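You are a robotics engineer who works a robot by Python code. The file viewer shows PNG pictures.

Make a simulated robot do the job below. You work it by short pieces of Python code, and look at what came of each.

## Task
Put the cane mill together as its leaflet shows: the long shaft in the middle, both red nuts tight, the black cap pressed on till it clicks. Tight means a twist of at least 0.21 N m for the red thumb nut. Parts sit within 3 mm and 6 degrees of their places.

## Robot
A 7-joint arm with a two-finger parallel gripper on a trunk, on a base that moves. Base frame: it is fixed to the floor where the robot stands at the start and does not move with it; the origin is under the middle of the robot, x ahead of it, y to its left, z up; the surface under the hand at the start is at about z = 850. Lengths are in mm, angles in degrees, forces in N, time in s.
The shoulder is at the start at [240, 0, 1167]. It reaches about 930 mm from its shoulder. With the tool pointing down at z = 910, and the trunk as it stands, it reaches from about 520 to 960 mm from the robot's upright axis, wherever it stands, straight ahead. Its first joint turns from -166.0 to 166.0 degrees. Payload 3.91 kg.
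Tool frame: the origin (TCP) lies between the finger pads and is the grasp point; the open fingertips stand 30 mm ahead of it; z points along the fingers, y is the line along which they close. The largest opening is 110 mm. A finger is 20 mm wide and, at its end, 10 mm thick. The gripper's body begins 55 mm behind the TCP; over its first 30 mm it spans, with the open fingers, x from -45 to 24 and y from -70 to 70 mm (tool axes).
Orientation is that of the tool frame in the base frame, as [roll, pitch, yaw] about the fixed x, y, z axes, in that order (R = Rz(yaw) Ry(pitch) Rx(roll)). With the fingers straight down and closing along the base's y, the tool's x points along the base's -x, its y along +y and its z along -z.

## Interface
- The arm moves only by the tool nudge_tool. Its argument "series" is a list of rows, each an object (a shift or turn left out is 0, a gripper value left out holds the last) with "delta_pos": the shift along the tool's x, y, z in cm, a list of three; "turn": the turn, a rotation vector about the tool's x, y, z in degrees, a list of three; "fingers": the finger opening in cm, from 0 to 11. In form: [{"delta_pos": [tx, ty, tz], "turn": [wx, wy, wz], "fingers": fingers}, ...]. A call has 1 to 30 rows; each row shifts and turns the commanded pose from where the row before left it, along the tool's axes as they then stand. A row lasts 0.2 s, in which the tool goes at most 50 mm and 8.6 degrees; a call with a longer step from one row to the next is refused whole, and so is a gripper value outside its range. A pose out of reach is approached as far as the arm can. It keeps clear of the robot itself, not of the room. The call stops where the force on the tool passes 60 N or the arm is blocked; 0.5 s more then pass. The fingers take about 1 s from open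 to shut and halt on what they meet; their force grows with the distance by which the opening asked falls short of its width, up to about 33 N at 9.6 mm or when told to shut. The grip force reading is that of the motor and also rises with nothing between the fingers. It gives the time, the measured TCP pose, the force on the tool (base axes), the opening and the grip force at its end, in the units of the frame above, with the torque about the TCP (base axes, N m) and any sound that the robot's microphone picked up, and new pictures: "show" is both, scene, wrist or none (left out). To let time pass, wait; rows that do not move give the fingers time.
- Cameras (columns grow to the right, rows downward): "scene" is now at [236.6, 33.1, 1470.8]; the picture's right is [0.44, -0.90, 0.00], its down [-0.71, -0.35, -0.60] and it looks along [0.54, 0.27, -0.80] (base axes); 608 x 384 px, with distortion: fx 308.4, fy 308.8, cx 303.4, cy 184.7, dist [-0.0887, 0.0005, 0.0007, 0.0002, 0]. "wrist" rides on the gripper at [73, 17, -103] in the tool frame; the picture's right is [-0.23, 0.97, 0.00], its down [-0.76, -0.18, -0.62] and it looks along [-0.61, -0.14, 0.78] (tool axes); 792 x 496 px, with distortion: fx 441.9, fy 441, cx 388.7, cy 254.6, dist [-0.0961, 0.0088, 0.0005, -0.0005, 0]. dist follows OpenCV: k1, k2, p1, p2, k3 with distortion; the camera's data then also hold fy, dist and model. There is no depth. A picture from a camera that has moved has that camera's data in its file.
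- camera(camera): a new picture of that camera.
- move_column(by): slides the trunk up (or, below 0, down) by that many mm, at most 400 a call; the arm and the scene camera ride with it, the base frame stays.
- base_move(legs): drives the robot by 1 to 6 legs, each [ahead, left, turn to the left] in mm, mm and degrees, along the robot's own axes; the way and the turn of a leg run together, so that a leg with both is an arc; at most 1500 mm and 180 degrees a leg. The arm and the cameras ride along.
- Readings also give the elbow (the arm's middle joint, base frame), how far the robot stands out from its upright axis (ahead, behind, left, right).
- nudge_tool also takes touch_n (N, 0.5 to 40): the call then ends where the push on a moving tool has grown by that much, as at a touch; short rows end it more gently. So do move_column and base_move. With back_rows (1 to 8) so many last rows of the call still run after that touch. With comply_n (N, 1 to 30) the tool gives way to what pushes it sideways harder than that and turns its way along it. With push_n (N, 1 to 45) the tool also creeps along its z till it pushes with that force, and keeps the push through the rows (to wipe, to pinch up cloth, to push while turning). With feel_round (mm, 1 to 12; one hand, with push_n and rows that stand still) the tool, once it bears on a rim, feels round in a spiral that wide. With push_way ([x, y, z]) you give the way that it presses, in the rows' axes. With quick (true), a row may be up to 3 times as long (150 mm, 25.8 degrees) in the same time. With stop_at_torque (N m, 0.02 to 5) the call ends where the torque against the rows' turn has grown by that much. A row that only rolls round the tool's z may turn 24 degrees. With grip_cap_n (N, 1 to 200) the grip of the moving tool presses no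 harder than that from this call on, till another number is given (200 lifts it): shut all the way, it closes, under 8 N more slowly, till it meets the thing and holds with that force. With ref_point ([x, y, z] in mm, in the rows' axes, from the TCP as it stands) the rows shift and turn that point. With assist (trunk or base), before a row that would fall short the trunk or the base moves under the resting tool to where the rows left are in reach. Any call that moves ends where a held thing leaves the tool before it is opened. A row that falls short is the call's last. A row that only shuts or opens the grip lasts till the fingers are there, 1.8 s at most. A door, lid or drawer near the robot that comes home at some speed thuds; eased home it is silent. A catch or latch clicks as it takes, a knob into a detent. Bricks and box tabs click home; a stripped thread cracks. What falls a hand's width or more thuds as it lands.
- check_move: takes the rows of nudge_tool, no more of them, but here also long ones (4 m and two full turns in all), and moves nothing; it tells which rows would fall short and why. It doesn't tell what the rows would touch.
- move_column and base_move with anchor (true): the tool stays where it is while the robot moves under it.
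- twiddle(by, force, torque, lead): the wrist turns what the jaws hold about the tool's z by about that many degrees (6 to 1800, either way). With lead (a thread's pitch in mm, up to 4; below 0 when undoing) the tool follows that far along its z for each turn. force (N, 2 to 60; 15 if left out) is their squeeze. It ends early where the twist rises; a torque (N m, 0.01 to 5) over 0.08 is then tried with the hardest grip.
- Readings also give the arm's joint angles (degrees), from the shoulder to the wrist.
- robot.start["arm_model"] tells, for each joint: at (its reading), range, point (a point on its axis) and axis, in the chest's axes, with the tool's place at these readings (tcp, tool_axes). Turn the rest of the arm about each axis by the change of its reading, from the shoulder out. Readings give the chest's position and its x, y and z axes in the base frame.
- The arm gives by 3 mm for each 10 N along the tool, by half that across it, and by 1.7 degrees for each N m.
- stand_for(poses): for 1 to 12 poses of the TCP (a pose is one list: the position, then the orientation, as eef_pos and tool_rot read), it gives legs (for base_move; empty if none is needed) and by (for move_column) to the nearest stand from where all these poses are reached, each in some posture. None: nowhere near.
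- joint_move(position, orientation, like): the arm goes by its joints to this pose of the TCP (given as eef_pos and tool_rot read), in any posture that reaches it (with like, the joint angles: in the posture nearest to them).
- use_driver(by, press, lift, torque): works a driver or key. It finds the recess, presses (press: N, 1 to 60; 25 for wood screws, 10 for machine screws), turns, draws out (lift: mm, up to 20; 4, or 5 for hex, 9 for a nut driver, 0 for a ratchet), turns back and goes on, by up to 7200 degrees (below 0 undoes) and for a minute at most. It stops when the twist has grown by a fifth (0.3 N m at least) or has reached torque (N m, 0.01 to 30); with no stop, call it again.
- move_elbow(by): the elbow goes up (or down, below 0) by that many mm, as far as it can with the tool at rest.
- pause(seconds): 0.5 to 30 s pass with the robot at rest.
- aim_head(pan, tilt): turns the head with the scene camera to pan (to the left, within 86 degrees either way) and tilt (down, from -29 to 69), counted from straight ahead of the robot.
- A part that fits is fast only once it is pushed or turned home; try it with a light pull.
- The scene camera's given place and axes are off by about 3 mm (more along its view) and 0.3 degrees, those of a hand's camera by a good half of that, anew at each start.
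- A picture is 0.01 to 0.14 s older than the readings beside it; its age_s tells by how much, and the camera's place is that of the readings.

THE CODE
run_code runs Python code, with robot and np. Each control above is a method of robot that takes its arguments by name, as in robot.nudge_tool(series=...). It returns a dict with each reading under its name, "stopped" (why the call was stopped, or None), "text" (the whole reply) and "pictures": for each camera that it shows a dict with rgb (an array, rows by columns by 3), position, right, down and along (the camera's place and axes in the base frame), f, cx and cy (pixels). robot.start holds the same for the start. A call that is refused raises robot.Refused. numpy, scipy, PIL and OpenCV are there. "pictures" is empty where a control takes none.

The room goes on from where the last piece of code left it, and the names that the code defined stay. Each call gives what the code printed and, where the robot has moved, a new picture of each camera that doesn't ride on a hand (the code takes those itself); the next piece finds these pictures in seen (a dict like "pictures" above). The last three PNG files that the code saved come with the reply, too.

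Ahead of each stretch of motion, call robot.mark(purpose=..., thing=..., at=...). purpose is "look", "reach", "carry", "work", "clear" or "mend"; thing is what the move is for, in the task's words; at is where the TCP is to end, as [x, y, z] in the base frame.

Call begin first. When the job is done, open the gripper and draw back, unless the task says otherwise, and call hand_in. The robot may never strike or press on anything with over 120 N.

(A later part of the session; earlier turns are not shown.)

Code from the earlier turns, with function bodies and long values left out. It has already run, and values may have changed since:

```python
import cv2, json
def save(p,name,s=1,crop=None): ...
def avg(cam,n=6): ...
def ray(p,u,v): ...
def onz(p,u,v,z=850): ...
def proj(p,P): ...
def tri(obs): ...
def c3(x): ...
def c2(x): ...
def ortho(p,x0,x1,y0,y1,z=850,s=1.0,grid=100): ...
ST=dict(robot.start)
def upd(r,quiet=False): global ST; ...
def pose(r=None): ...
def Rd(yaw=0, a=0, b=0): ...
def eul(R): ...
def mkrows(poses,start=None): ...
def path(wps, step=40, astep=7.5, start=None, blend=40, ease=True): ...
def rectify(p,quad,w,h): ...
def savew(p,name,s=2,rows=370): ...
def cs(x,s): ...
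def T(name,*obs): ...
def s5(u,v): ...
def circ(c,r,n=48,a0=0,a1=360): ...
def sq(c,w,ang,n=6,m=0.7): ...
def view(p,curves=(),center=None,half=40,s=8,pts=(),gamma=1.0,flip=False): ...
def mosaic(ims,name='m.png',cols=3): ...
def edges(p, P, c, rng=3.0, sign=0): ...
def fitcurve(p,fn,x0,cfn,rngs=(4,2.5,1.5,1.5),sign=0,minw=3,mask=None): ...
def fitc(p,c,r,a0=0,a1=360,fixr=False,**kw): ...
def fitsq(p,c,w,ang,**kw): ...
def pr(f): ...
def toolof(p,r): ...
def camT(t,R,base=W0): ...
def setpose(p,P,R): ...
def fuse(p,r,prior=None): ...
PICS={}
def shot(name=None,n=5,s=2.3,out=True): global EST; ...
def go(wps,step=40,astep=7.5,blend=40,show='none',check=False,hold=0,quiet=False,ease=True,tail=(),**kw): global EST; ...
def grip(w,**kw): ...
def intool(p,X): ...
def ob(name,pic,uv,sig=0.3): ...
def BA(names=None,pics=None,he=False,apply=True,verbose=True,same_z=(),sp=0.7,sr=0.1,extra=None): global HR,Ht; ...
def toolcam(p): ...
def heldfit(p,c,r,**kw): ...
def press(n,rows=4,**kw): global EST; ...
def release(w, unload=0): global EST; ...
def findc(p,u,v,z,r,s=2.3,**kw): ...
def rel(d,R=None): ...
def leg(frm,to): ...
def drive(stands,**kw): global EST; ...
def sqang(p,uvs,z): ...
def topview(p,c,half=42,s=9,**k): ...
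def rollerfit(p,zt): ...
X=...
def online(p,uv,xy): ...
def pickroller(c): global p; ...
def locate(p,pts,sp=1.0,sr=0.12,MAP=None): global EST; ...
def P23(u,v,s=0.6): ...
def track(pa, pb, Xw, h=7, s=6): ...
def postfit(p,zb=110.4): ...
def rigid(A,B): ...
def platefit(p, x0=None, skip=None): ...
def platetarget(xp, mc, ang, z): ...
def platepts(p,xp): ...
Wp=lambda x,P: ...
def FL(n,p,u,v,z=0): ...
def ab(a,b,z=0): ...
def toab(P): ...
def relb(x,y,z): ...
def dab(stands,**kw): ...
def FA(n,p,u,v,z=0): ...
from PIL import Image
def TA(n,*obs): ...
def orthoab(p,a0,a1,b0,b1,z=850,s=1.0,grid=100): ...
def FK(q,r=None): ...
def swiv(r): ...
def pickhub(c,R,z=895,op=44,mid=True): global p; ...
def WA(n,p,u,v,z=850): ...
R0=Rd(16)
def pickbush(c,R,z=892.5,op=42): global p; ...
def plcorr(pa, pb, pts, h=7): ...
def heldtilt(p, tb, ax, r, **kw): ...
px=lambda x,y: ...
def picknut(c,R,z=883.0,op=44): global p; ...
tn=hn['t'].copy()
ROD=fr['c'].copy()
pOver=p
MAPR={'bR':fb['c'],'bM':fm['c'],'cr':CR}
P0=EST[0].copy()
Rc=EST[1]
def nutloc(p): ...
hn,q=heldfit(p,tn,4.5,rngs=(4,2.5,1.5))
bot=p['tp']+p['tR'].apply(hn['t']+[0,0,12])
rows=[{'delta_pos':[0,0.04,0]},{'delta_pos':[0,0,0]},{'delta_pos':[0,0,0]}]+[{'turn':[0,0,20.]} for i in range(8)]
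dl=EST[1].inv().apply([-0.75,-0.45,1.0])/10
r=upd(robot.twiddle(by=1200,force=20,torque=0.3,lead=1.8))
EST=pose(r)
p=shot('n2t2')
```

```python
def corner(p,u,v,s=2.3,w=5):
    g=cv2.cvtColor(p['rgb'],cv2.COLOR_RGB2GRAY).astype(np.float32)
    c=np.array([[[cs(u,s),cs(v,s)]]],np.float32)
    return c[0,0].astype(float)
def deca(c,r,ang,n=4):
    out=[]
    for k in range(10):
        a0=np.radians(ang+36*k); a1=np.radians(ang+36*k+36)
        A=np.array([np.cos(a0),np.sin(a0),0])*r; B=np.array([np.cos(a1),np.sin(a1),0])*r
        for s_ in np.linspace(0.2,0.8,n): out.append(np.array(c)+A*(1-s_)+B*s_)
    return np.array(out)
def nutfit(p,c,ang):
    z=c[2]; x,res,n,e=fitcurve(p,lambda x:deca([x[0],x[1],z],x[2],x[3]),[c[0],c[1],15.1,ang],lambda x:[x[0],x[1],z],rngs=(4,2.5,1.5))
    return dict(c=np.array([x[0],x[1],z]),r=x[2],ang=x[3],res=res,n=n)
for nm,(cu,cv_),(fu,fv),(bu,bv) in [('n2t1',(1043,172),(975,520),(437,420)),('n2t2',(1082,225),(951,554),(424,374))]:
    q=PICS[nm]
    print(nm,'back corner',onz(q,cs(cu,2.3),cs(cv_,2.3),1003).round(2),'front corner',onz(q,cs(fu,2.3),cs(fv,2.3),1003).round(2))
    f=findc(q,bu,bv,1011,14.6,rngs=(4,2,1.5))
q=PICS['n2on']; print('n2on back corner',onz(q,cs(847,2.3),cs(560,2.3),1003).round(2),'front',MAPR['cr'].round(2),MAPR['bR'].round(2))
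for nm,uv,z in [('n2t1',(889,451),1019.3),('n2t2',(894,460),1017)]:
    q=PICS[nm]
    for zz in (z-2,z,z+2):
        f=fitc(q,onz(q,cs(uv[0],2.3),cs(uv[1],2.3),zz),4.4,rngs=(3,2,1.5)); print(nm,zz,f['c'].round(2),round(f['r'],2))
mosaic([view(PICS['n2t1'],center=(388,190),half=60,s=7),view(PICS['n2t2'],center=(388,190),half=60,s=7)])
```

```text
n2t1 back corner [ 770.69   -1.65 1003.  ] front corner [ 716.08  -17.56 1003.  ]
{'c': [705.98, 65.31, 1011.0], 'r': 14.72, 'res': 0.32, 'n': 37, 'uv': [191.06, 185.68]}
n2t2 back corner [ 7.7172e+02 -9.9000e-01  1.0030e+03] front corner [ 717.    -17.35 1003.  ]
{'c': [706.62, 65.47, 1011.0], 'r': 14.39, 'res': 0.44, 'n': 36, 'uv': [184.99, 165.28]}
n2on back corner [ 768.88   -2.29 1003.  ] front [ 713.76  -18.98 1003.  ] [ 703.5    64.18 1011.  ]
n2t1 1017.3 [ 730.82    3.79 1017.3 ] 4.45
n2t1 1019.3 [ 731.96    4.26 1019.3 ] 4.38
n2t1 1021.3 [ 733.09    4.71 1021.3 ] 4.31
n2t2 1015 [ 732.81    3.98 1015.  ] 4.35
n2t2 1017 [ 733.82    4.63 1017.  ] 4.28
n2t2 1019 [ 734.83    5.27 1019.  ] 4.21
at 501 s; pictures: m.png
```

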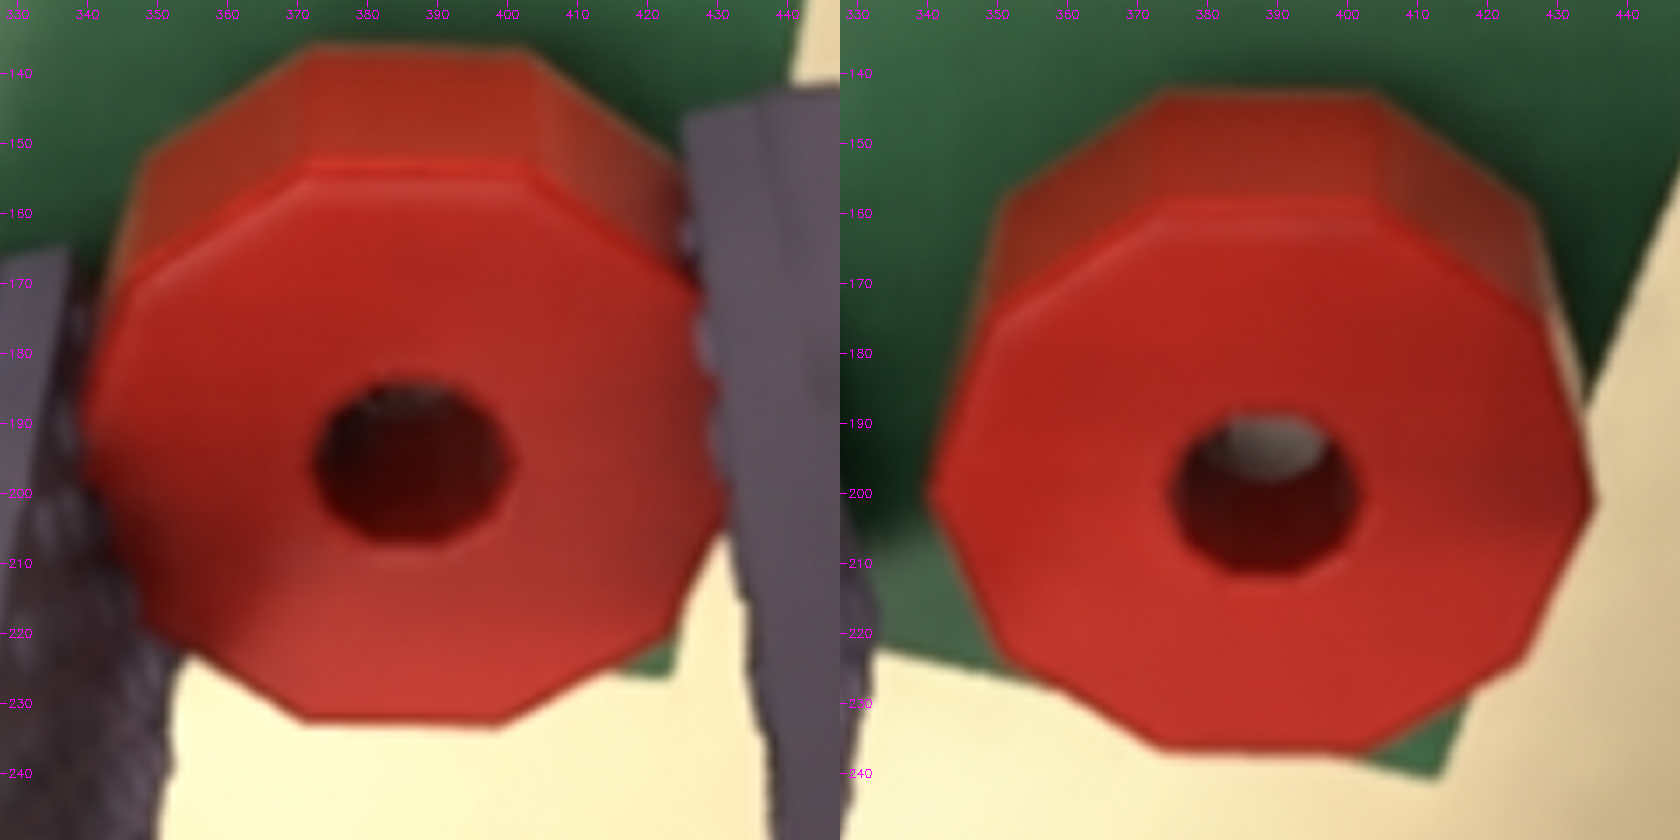

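```python
ims=[]
for nm,uv,tz in [('n2on',(889,451),20.0),('n2t1',(889,451),20.0),('n2t2',(894,460),18.5)]:
    q=toolcam(PICS[nm]); f=fitc(q,onz(q,cs(uv[0],2.3),cs(uv[1],2.3),-tz),4.4,rngs=(3,2,1.5))
    best=None
    for a0 in (0,9,18,27):
        g=nutfit(q,f['c'],a0)
        if best is None or g['n']-30*g['res']>best['n']-30*best['res']: best=g
    print(nm,f['c'].round(2),round(f['r'],3),{k:np.round(v,2).tolist() for k,v in best.items()})
    ims.append(view(q,[circ(f['c']-[0,0,d],3.0,24,-60,60) for d in (3,5,7,9,11)],center=f['uv'],half=20,s=15,gamma=0.5))
mosaic(ims)
```

```text
n2on [ -0.19  -0.64 -20.  ] 4.362 {'c': [0.02, -0.58, -20.0], 'r': 15.29, 'ang': 3.43, 'res': 0.25, 'n': 35}
n2t1 [ -0.12  -0.52 -20.  ] 4.357 {'c': [0.02, -0.57, -20.0], 'r': 15.17, 'ang': 3.79, 'res': 0.17, 'n': 32}
n2t2 [  0.72  -0.05 -18.5 ] 4.239 {'c': [0.49, -0.13, -18.5], 'r': 15.28, 'ang': 3.16, 'res': 0.24, 'n': 37}
at 501 s; pictures: m.png
```

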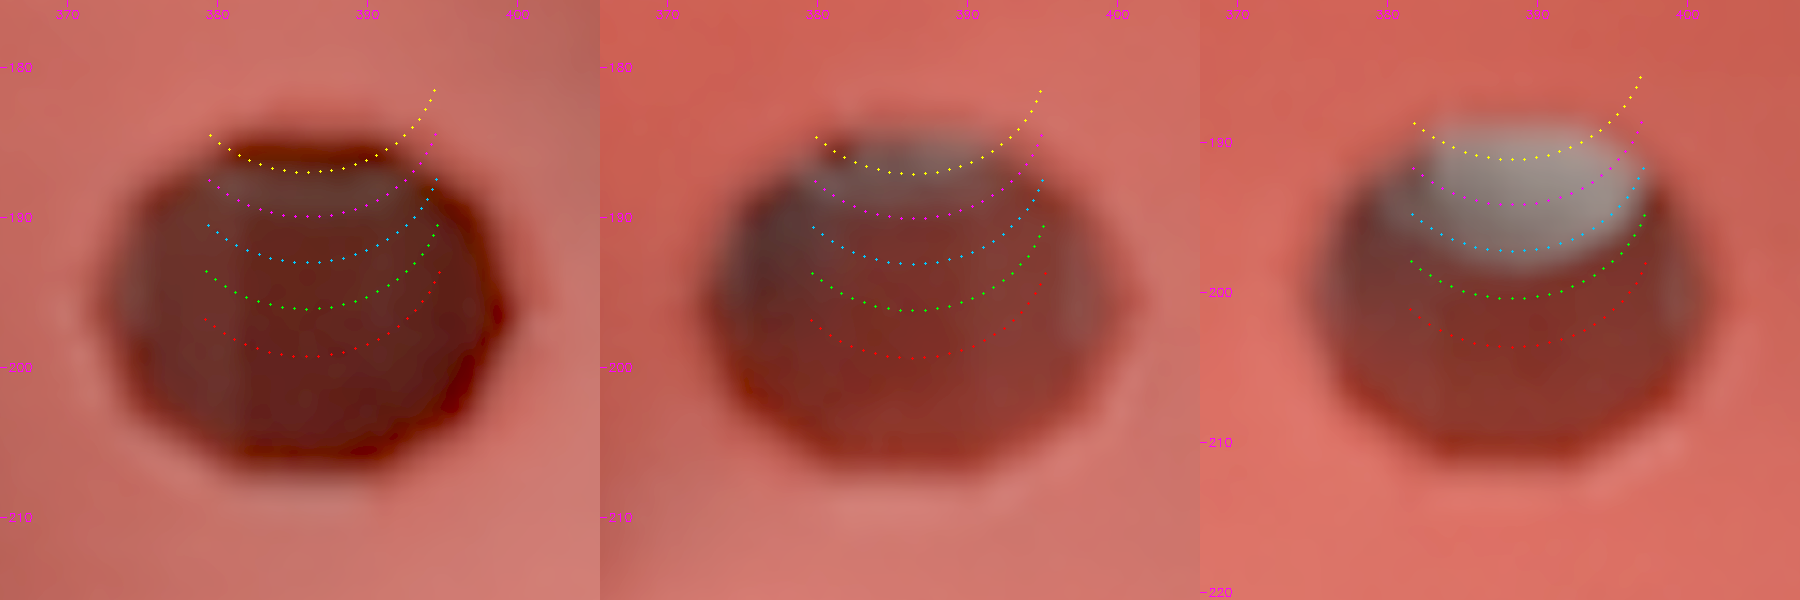

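```python
for nm,uv in [('n2rod',(565,276)),('n2on',(533,331)),('n2t1',(1350,111)),('n2t2',(1337,210))]:
    q=PICS[nm]; f=fitc(q,onz(q,cs(uv[0],2.3),cs(uv[1],2.3),876.5),12.6,rngs=(3,2,1.5)); print(nm,f['c'].round(2),round(f['r'],2),f['n'])
S24=avg('scene',6)
for n,z in [('rodL',1012),('sL',1032),('sM',1065),('sR',1032)]:
    print(n,proj(S24,[X[n][0],X[n][1],z]).round(1))
Image.fromarray(view(S24,[np.array([[X[n][0],X[n][1],z] for n,z in [('rodL',1012),('sL',1032),('sM',1065),('sR',1032)]])],center=(505,335),half=(100,48),s=8)).save('a.png')
```

```text
n2rod [787.   -97.06 876.5 ] 12.94 46
n2on [787.07 -97.16 876.5 ] 12.98 45
n2t1 [788.43 -95.91 876.5 ] 12.55 46
n2t2 [790.   -95.03 876.5 ] 12.46 41
rodL [446.1 319.8]
sL [494.8 332.2]
sM [537.  311.7]
sR [562.2 347.5]
at 501 s; pictures: a.png
```

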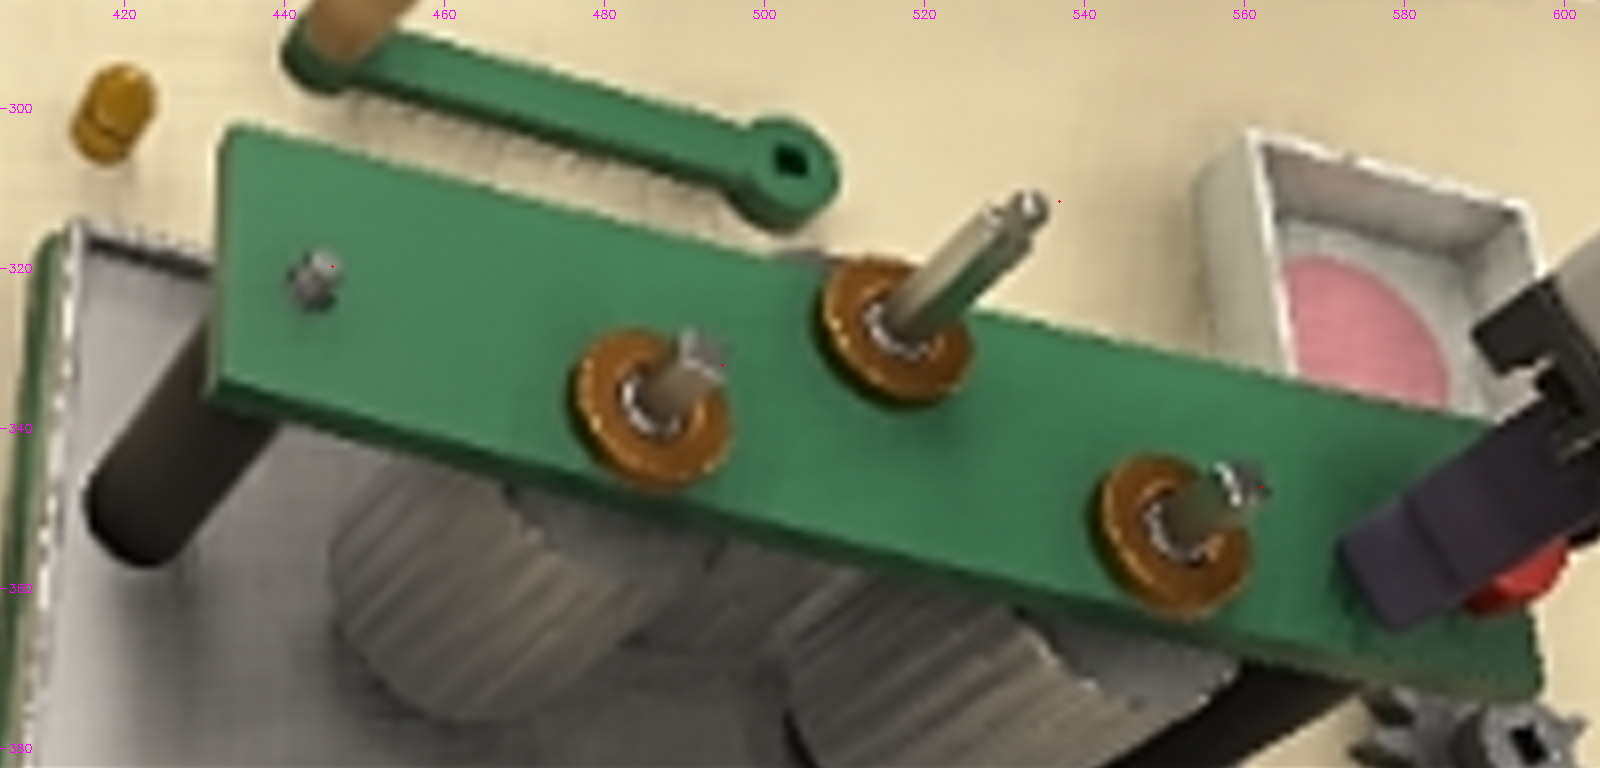

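```python
r=upd(robot.move_elbow(by=130))
def roll(deg,step=24.):
    n=int(np.ceil(abs(deg)/step)); return [{'turn':[0,0,float(deg/n)]} for i in range(n)]
r=upd(robot.nudge_tool(series=[{'turn':[0,0,-12.],'fingers':3.9}]+roll(-264)+[{'turn':[0,0,-12.]}],show='none')); EST=pose(r)
p=shot('n2t3')
def nutnow(p,tz=19.0,show=True):
    q=toolcam(p); best=None
    for d in ([0,0],[2,0],[-2,0],[0,2],[0,-2]):
        f=fitc(q,[d[0],d[1],-tz],4.35,rngs=(5,3,2,1.5)); sc=f['n']-20*abs(f['r']-4.35)-20*f['res']
        if best is None or sc>best[0]: best=(sc,f)
    f=best[1]; bg=None
    for a0 in (0,9,18,27):
        g=nutfit(q,f['c'],a0)
        if bg is None or g['n']-30*g['res']>bg['n']-30*bg['res']: bg=g
    print('nut in tool',(f['c']*[-1,1,-1]).round(2),'hole r',round(f['r'],2),'outer',(bg['c']*[-1,1,-1]).round(2),round(bg['r'],2),'ang',round((bg['ang']+18)%36-18,1),bg['n'])
    if show: Image.fromarray(view(q,[circ(f['c']-[0,0,d],3.0,24,-60,60) for d in (3,5,7,9,11)],center=f['uv'],half=20,s=15,gamma=0.6)).save('a.png')
    return f['c']*[-1,1,-1],(bg['ang']+18)%36-18
tnn,ang=nutnow(p)
```

```text
t 501.8 pos [734.7, 5.1, 1036.6] rot [-179.9, -0.5, 45.9] F [-0.3, 0.0, -0.1] T [0.01, -0.01, 0.0] op 42.1 gf 0.0 
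   J [105.4, 95.6, -82.1, 112.5, 98.6, -94.6, 155.1] elb [385.4, -93.3, 1207.3] base [133.2, 215.2, 12.8] chestz 1166.0 | stopped: None | 
t 504.8 pos [735.8, 3.9, 1037.4] rot [-179.5, 0.1, -26.0] F [-0.1, 0.4, -0.3] T [0.03, 0.04, -0.03] op 39.2 gf 0.1 
   J [104.5, 91.8, -79.7, 112.1, 96.0, -98.6, -132.9] elb [392.5, -93.9, 1182.6] base [133.2, 215.2, 12.8] chestz 1166.5 | stopped: None | joints allow a turn about the tool's z of: [300.0, -40.0]
shot n2t3 tool [ 736.38    3.87 1037.61] [-179.48, 0.04, -25.97]
nut in tool [-2.2   0.06 19.  ] hole r 4.4 outer [-2.38  0.09 19.  ] 14.83 ang 4.8 34
at 505 s; pictures: scene, w.png, a.png
```

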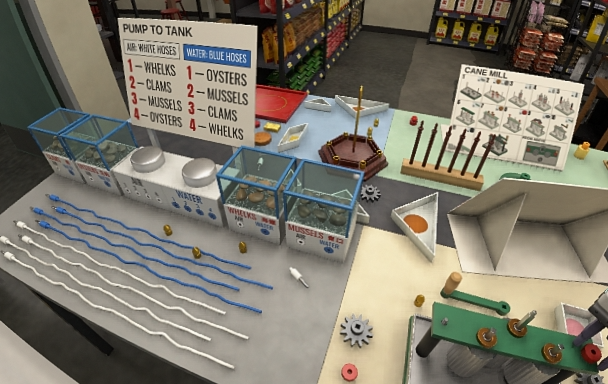

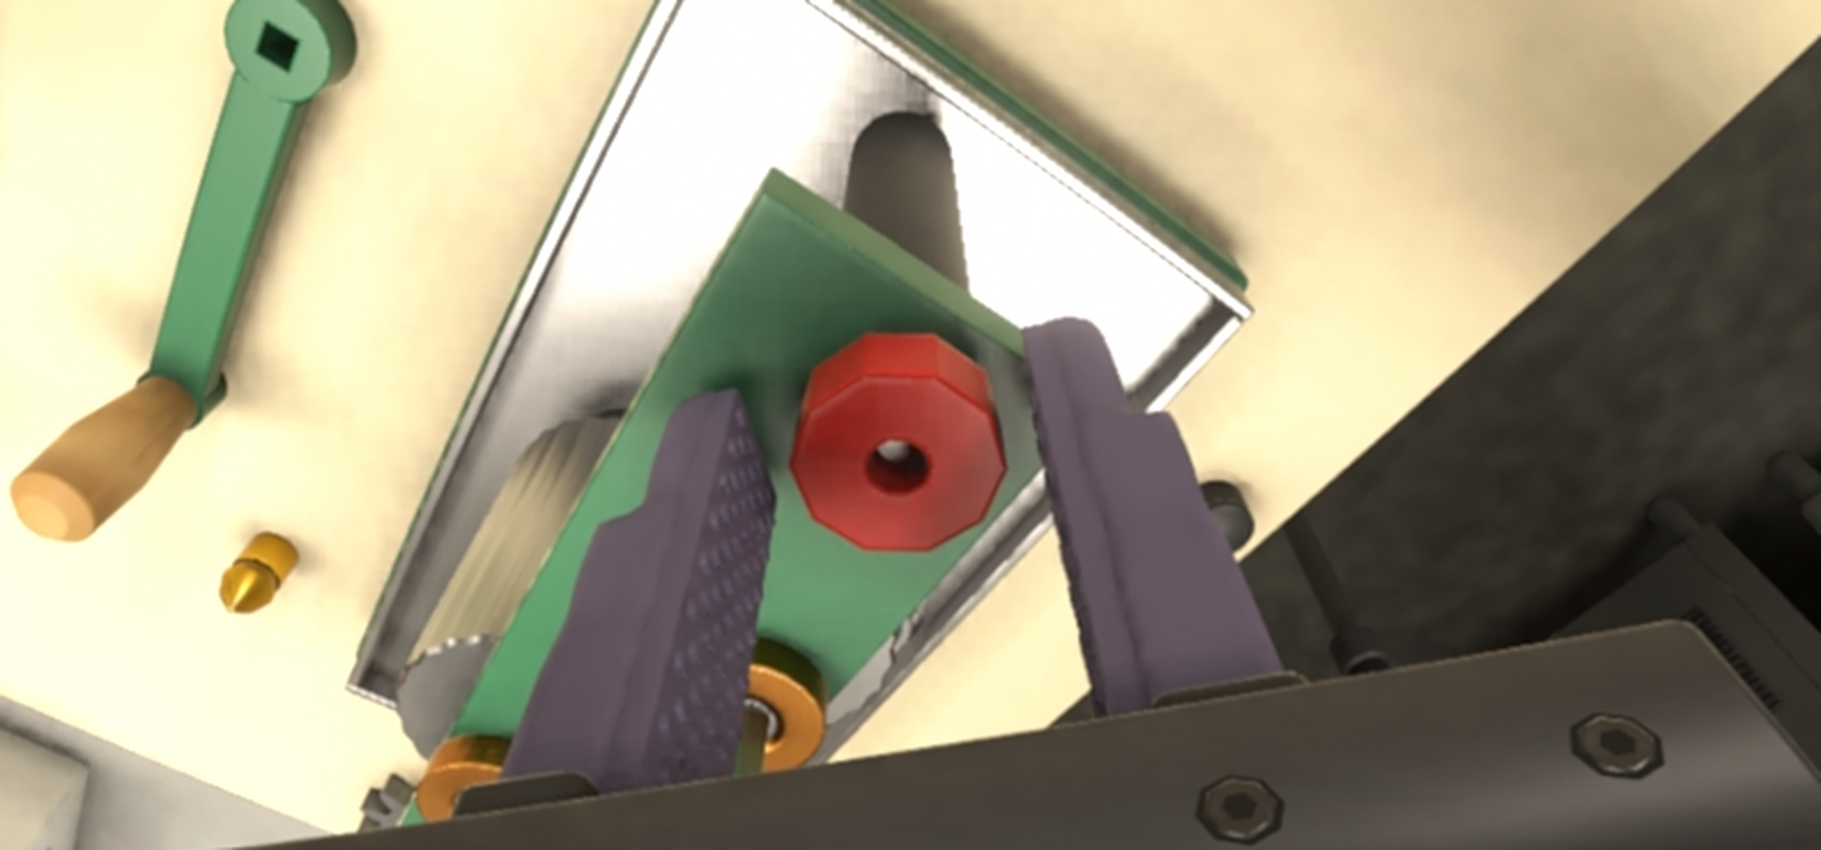

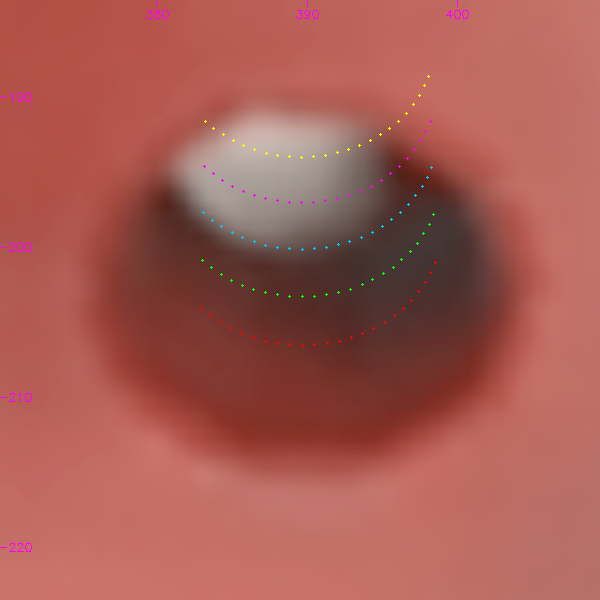

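```python
def stroke(deg): return [{'turn':[0,0,float(np.sign(deg)*12)]}]+roll(deg-np.sign(deg)*24)+[{'turn':[0,0,float(np.sign(deg)*12)]}]
rows=[{'delta_pos':[-0.25,0,0.14]},{'fingers':0}]+stroke(288)
r=upd(robot.nudge_tool(series=rows,grip_cap_n=16,stop_at_torque=0.12,show='none'))
if not r['stopped']:
    p=shot('n2t4',out=False); tnn,ang=nutnow(p,19.5,False)
    rows=[{'fingers':3.9}]+stroke(-288); rows[5]['delta_pos']=[0,0,0.0]
    rows+=[{'delta_pos':[0,0,0.09]},{'fingers':0}]+stroke(288)
    for q_ in rows:
        if q_.get('delta_pos')==[0,0,0.0]: del q_['delta_pos']
    r=upd(robot.nudge_tool(series=rows,stop_at_torque=0.12,show='none'))
EST=pose(r); p=shot('n2t5'); tnn,ang=nutnow(p,20)
```

```text
t 508.9 pos [733.8, 5.7, 1034.6] rot [179.8, -0.5, 66.3] F [0.9, 0.8, -0.3] T [0.02, 0.01, -0.07] op 27.3 gf 15.6 
   J [106.2, 107.9, -90.6, 112.9, 106.6, -82.0, 132.0] elb [380.7, -77.1, 1278.2] base [133.1, 215.2, 12.8] chestz 1166.3 | stopped: stopped in row 15: the torque grew by the amount asked; the commanded pose is now the measured one | joints allow a turn about the tool's z of: [40.0, -300.0] stopped in row 15: the torque grew by the amount asked; the commanded pose is now the measured one
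shot n2t5 tool [ 734.19    6.   1034.73] [179.73, -0.54, 66.31]
nut in tool [-3.62 -0.51 20.  ] hole r 4.34 outer [-3.76 -0.63 20.  ] 15.41 ang -13.1 29
at 509 s; pictures: scene, w.png, a.png
```

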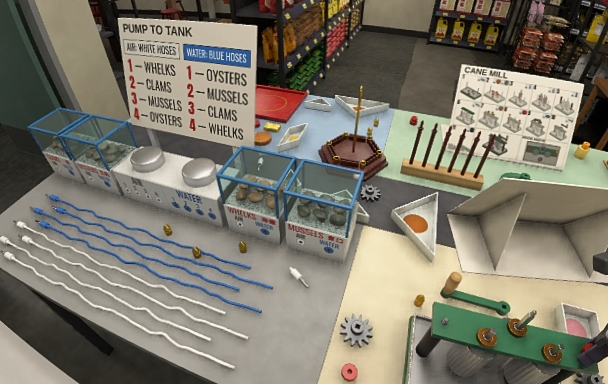

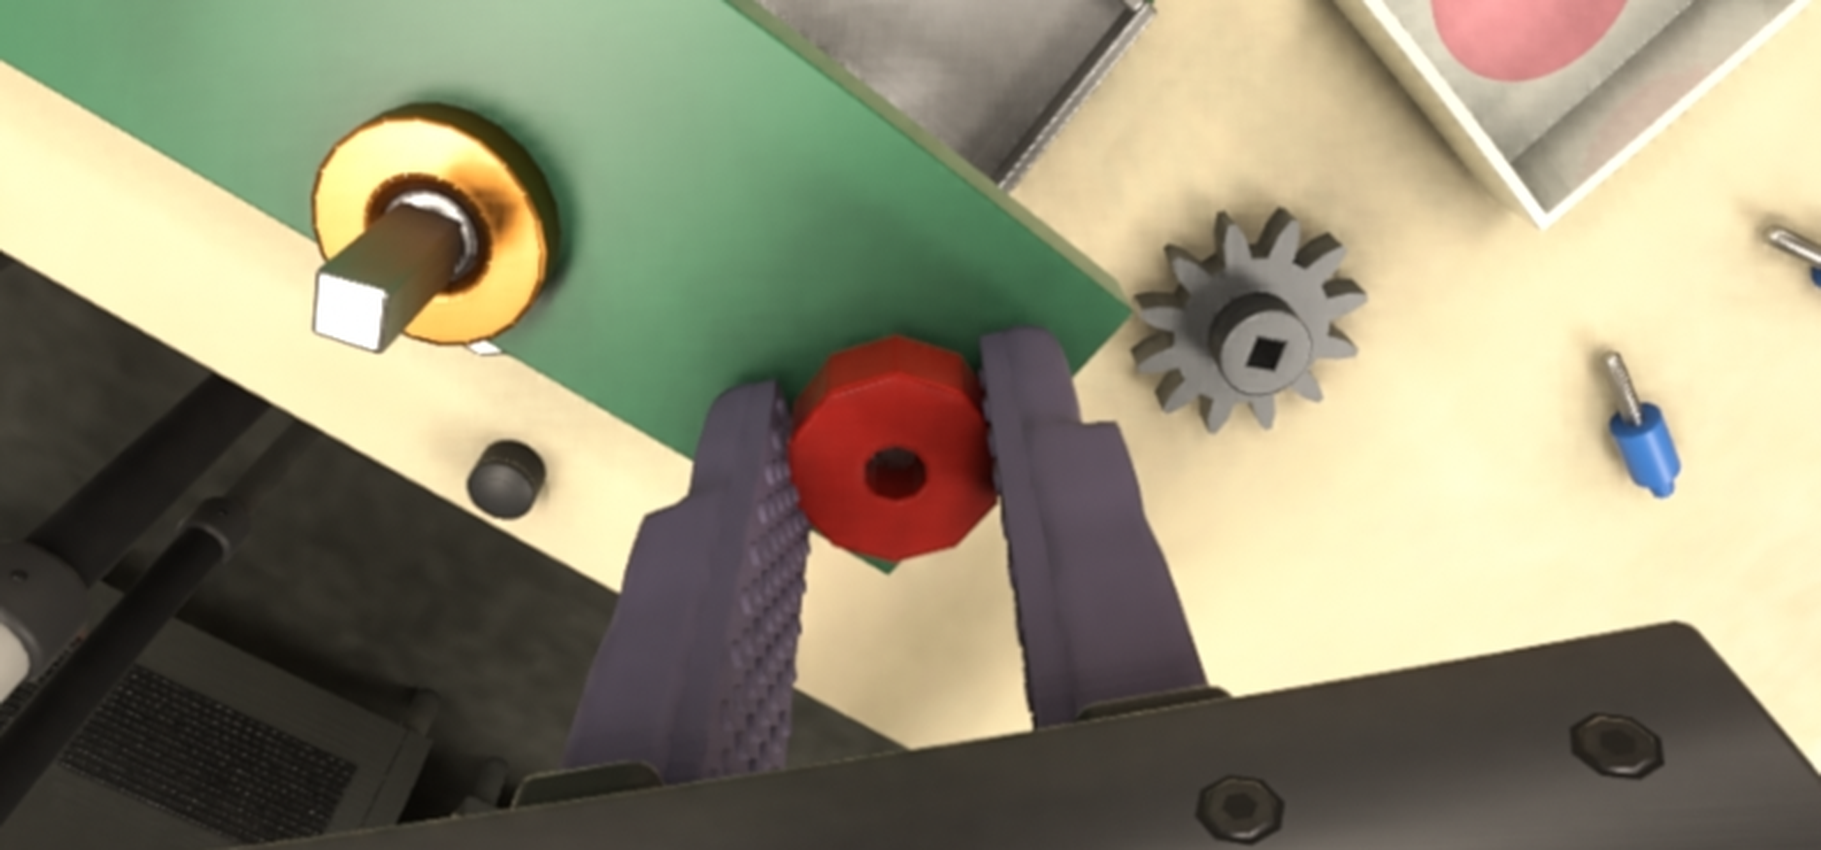

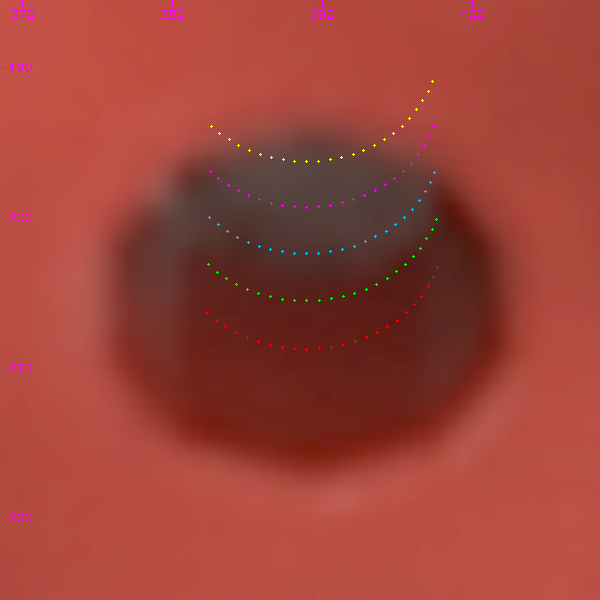

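```python
r=upd(robot.nudge_tool(series=[{'delta_pos':[-0.12,-0.02,0],'fingers':3.6}],grip_cap_n=200,show='none'))
r=upd(robot.twiddle(by=120,force=33,torque=0.3,lead=1.2)); EST=pose(r)
print(r['text'])
p=shot('n2t6'); tnn,ang=nutnow(p,17)
```

```text
t 509.6 pos [732.1, 2.4, 1034.7] rot [179.8, -0.6, 66.8] F [-0.2, -0.2, 0.3] T [0.0, 0.01, -0.01] op 36.0 gf 0.0 
   J [106.5, 107.8, -90.6, 113.0, 106.5, -82.1, 131.4] elb [382.9, -78.0, 1277.2] base [133.2, 215.1, 12.7] chestz 1166.4 | stopped: None | joints allow a turn about the tool's z of: [40.0, -300.0]
t 532.0 pos [734.0, 3.7, 1034.8] rot [179.7, 0.1, 144.8] F [0.0, 0.1, 0.7] T [0.0, 0.0, -0.01] op 42.0 gf 0.1 
   J [100.0, 75.4, -67.6, 112.8, 84.3, -115.6, 56.7] elb [417.3, -81.7, 1084.9] base [133.2, 215.2, 12.8] chestz 1162.5 | stopped: the twist at the wrist rose to the torque asked for | mean force: [-0.06, 0.19, -0.4] fingers rolled: 35.0 strokes: 2 stopped: the twist at the wrist rose to the torque asked for
clock: 532.0
eef_pos: [734.0, 3.7, 1034.8]
tool_rot: [179.7, 0.1, 144.8]
wrist_force: [0.0, 0.1, 0.7]
mean force: [-0.06, 0.19, -0.4]
ft_torque: [0.0, 0.0, -0.01]
opening: 42.0
grip_force: 0.1
joint angles: [100.0, 75.4, -67.6, 112.8, 84.3, -115.6, 56.7]
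elbow: [417.3, -81.7, 1084.9]
trunk travel left (down, up): [-678.0, 4.0]
robot x, y, heading: [133.2, 215.2, 12.8]
stands out: [597.0, 340.0, 340.0, 422.0]
chest position: [268.8, 243.3, 1162.5]
chest axes: [[0.9749, 0.2225, 0.0], [-0.2225, 0.9749, 0.0], [0.0, 0.0, 1.0]]
head pan, tilt: [22.0, 42.0]
fingers rolled: 35.0
strokes: 2
stopped: the twist at the wrist rose to the torque asked for
shot n2t6 tool [ 733.8     4.25 1035.  ] [179.74, 0.11, 144.79]
nut in tool [-0.43 -0.06 17.  ] hole r 4.28 outer [-0.37 -0.17 17.  ] 15.15 ang 2.0 37
at 532 s; pictures: scene, w.png, a.png
```

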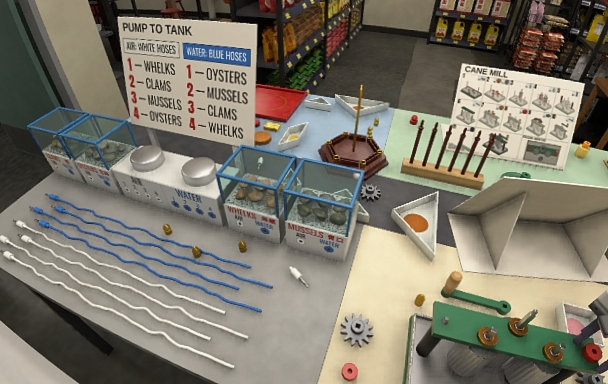

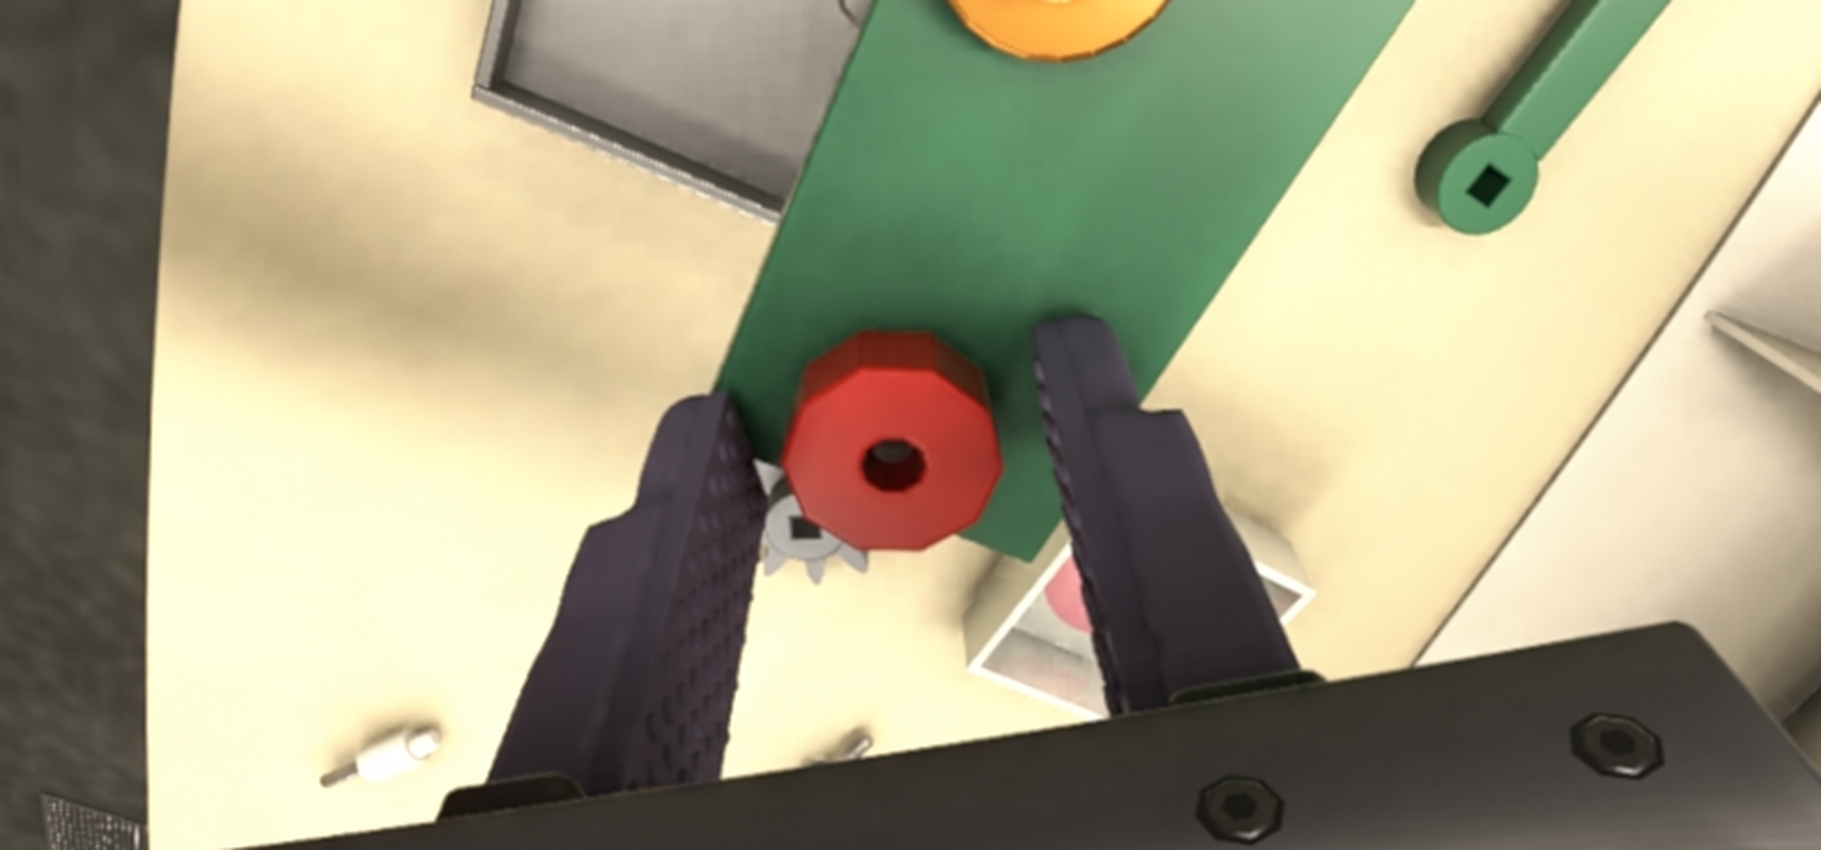

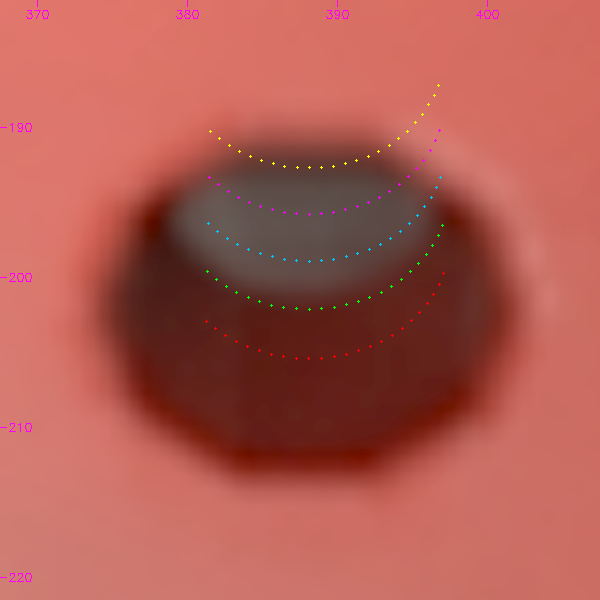

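```python
N1=np.array([557.8,329.5,865.0])
robot.mark(purpose="reach",thing="red nut",at=[557.8,329.5,886.0])
P0=EST[0].copy(); Rc=EST[1]
r=go([(P0+[0,0,30],Rc,44),([P0[0]+10,P0[1]+40,1125],R0,44)],step=35,astep=8.2,blend=15)
if ST['elbow'][2]<1200: r=upd(robot.move_elbow(by=1260-ST['elbow'][2])); EST=pose(r)
r=dab([(72,172,-3)])
print(toab([*ST['robot x, y, heading'][:2],0]),toab(EST[0]).round())
p=shot('back')
go([(N1+[0,0,250],R0,44),(N1+[0,0,21],R0,44)],check=True)
```

```text
t 534.2 pos [744.1, 42.8, 1125.2] rot [-179.8, 0.1, -164.1] F [-0.7, 0.0, 0.3] T [0.02, 0.0, 0.0] op 43.8 gf 0.1 
   J [100.8, 102.7, -73.0, 110.2, 107.9, -101.0, 10.0] elb [414.2, -82.2, 1249.7] base [133.2, 215.2, 12.8] chestz 1161.4 | stopped: None | joints allow a turn about the tool's z of: [80.0, -180.0]
legs [[-114.0, -5.0, -0.0]]
t 535.7 pos [634.8, 10.2, 1126.0] rot [-179.9, 0.2, -164.4] F [0.3, -0.9, -0.6] T [0.0, 0.02, -0.01] op 43.8 gf 0.0 
   J [100.7, 102.6, -73.0, 110.2, 107.8, -101.0, 10.3] elb [304.8, -109.6, 1248.0] base [22.5, 185.1, 12.7] chestz 1162.3 | stopped: None | 
stands out [603.0, 340.0, 340.0, 415.0]
[ 71.74870684 172.10573223   0.        ] [ 614. -162. 1126.]
shot back tool [ 635.05   10.72 1125.59] [-179.87, 0.16, -164.45]
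every row is in reach
at 536 s; pictures: scene, w.png
```

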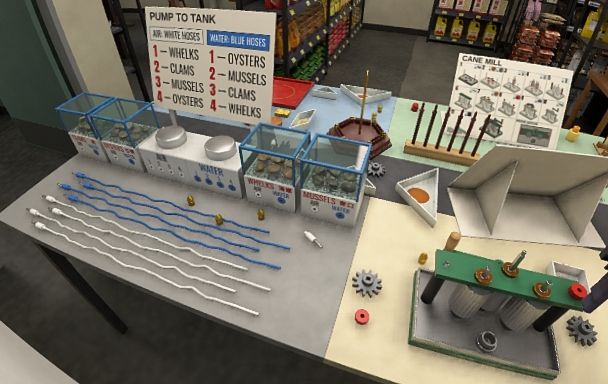

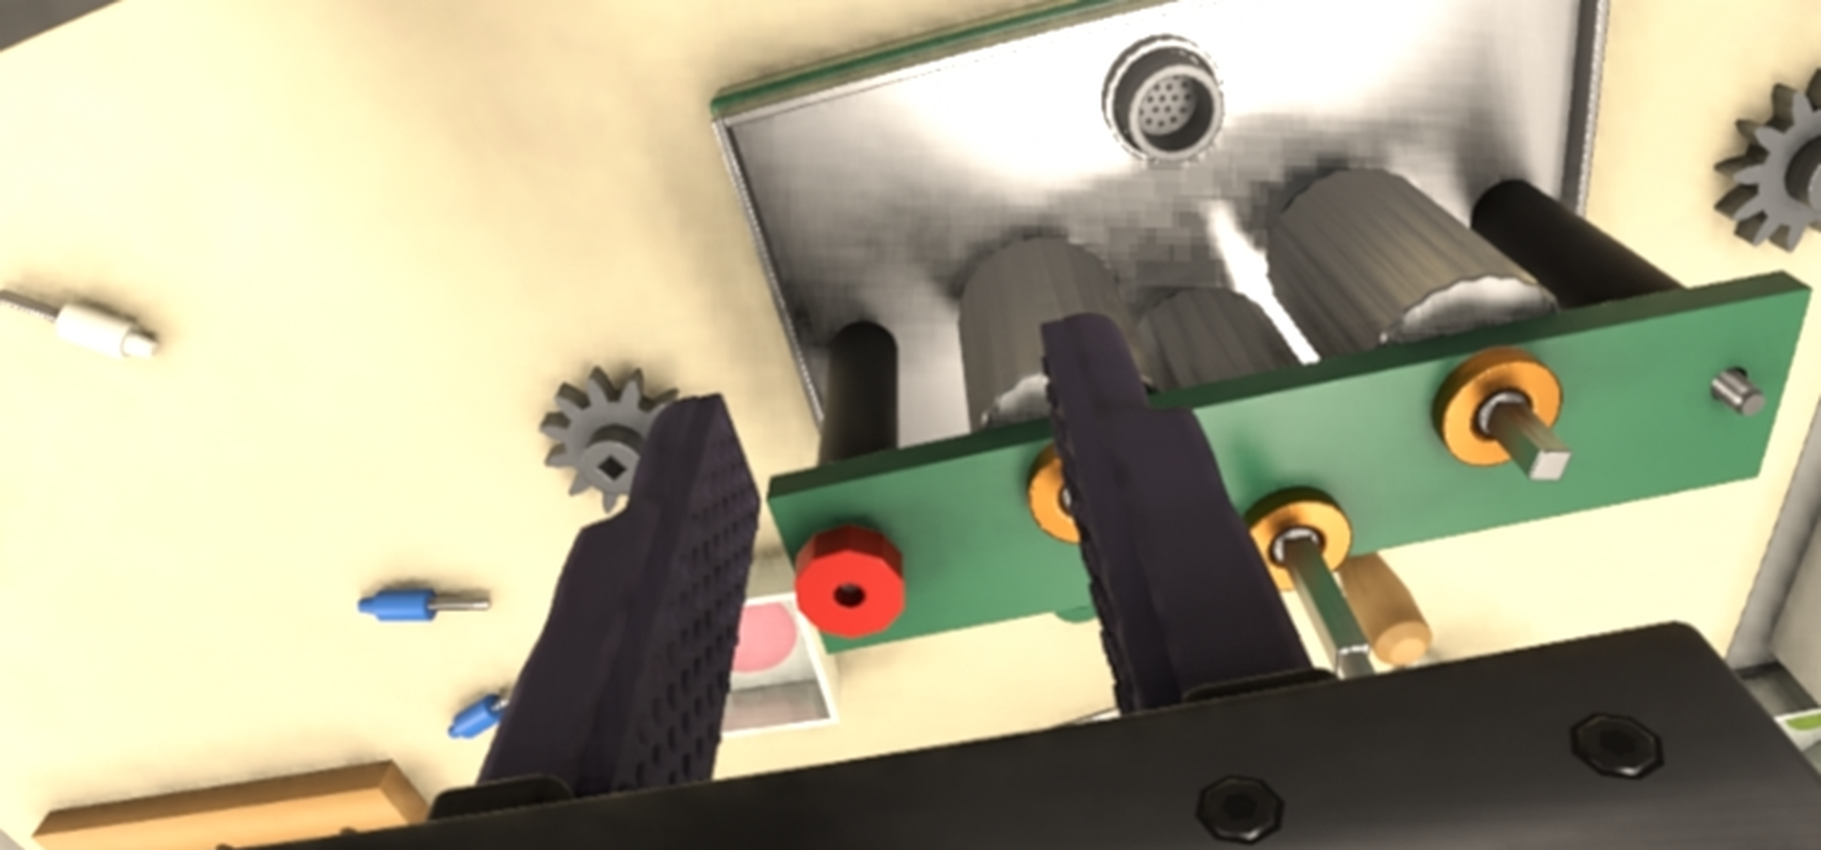

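```python
r=go([(N1+[0,0,235],R0,44),(N1+[0,0,100],R0,44)],step=45,blend=70)
p=shot('n1over')
best=None
for d in ([0,0],[3,0],[-3,0],[0,3],[0,-3]):
    f=fitc(p,N1+[d[0],d[1],0],4.4,rngs=(6,3,2,1.5)); sc=f['n']-20*abs(f['r']-4.4)-20*f['res']
    if best is None or sc>best[0]: best=(sc,f)
f=best[1]; pr(f); N1=f['c'].copy()
g=max([nutfit(p,N1,a0) for a0 in (0,9,18,27)],key=lambda g:g['n']-30*g['res']); print(g)
Image.fromarray(view(p,[deca(g['c'],g['r'],g['ang']),deca(g['c']-[0,0,12],g['r'],g['ang']),deca(g['c']-[0,0,15],g['r'],g['ang'])],center=N1,half=55,s=8)).save('a.png')
```

```text
t 538.7 pos [556.3, 330.2, 964.5] rot [179.9, 0.0, -164.1] F [0.4, 0.3, 0.1] T [-0.02, 0.0, 0.03] op 43.8 gf 0.1 
   J [64.9, 104.1, -93.8, 139.9, 96.4, -76.8, 70.5] elb [498.7, -14.4, 1248.6] base [22.0, 185.0, 12.7] chestz 1162.4 | stopped: None | joints allow a turn about the tool's z of: [100.0, -240.0]
shot n1over tool [557.05 329.76 964.51] [179.93, -0.02, -164.08]
{'c': [559.27, 328.41, 865.0], 'r': 4.46, 'res': 0.11, 'n': 48, 'uv': [384.73, 112.08]}
{'c': array([559.64946745, 328.4107144 , 865.        ]), 'r': np.float64(14.904648537728335), 'ang': np.float64(-8.628628798989476), 'res': 0.20919698300659326, 'n': 40}
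at 539 s; pictures: scene, w.png, a.png
```

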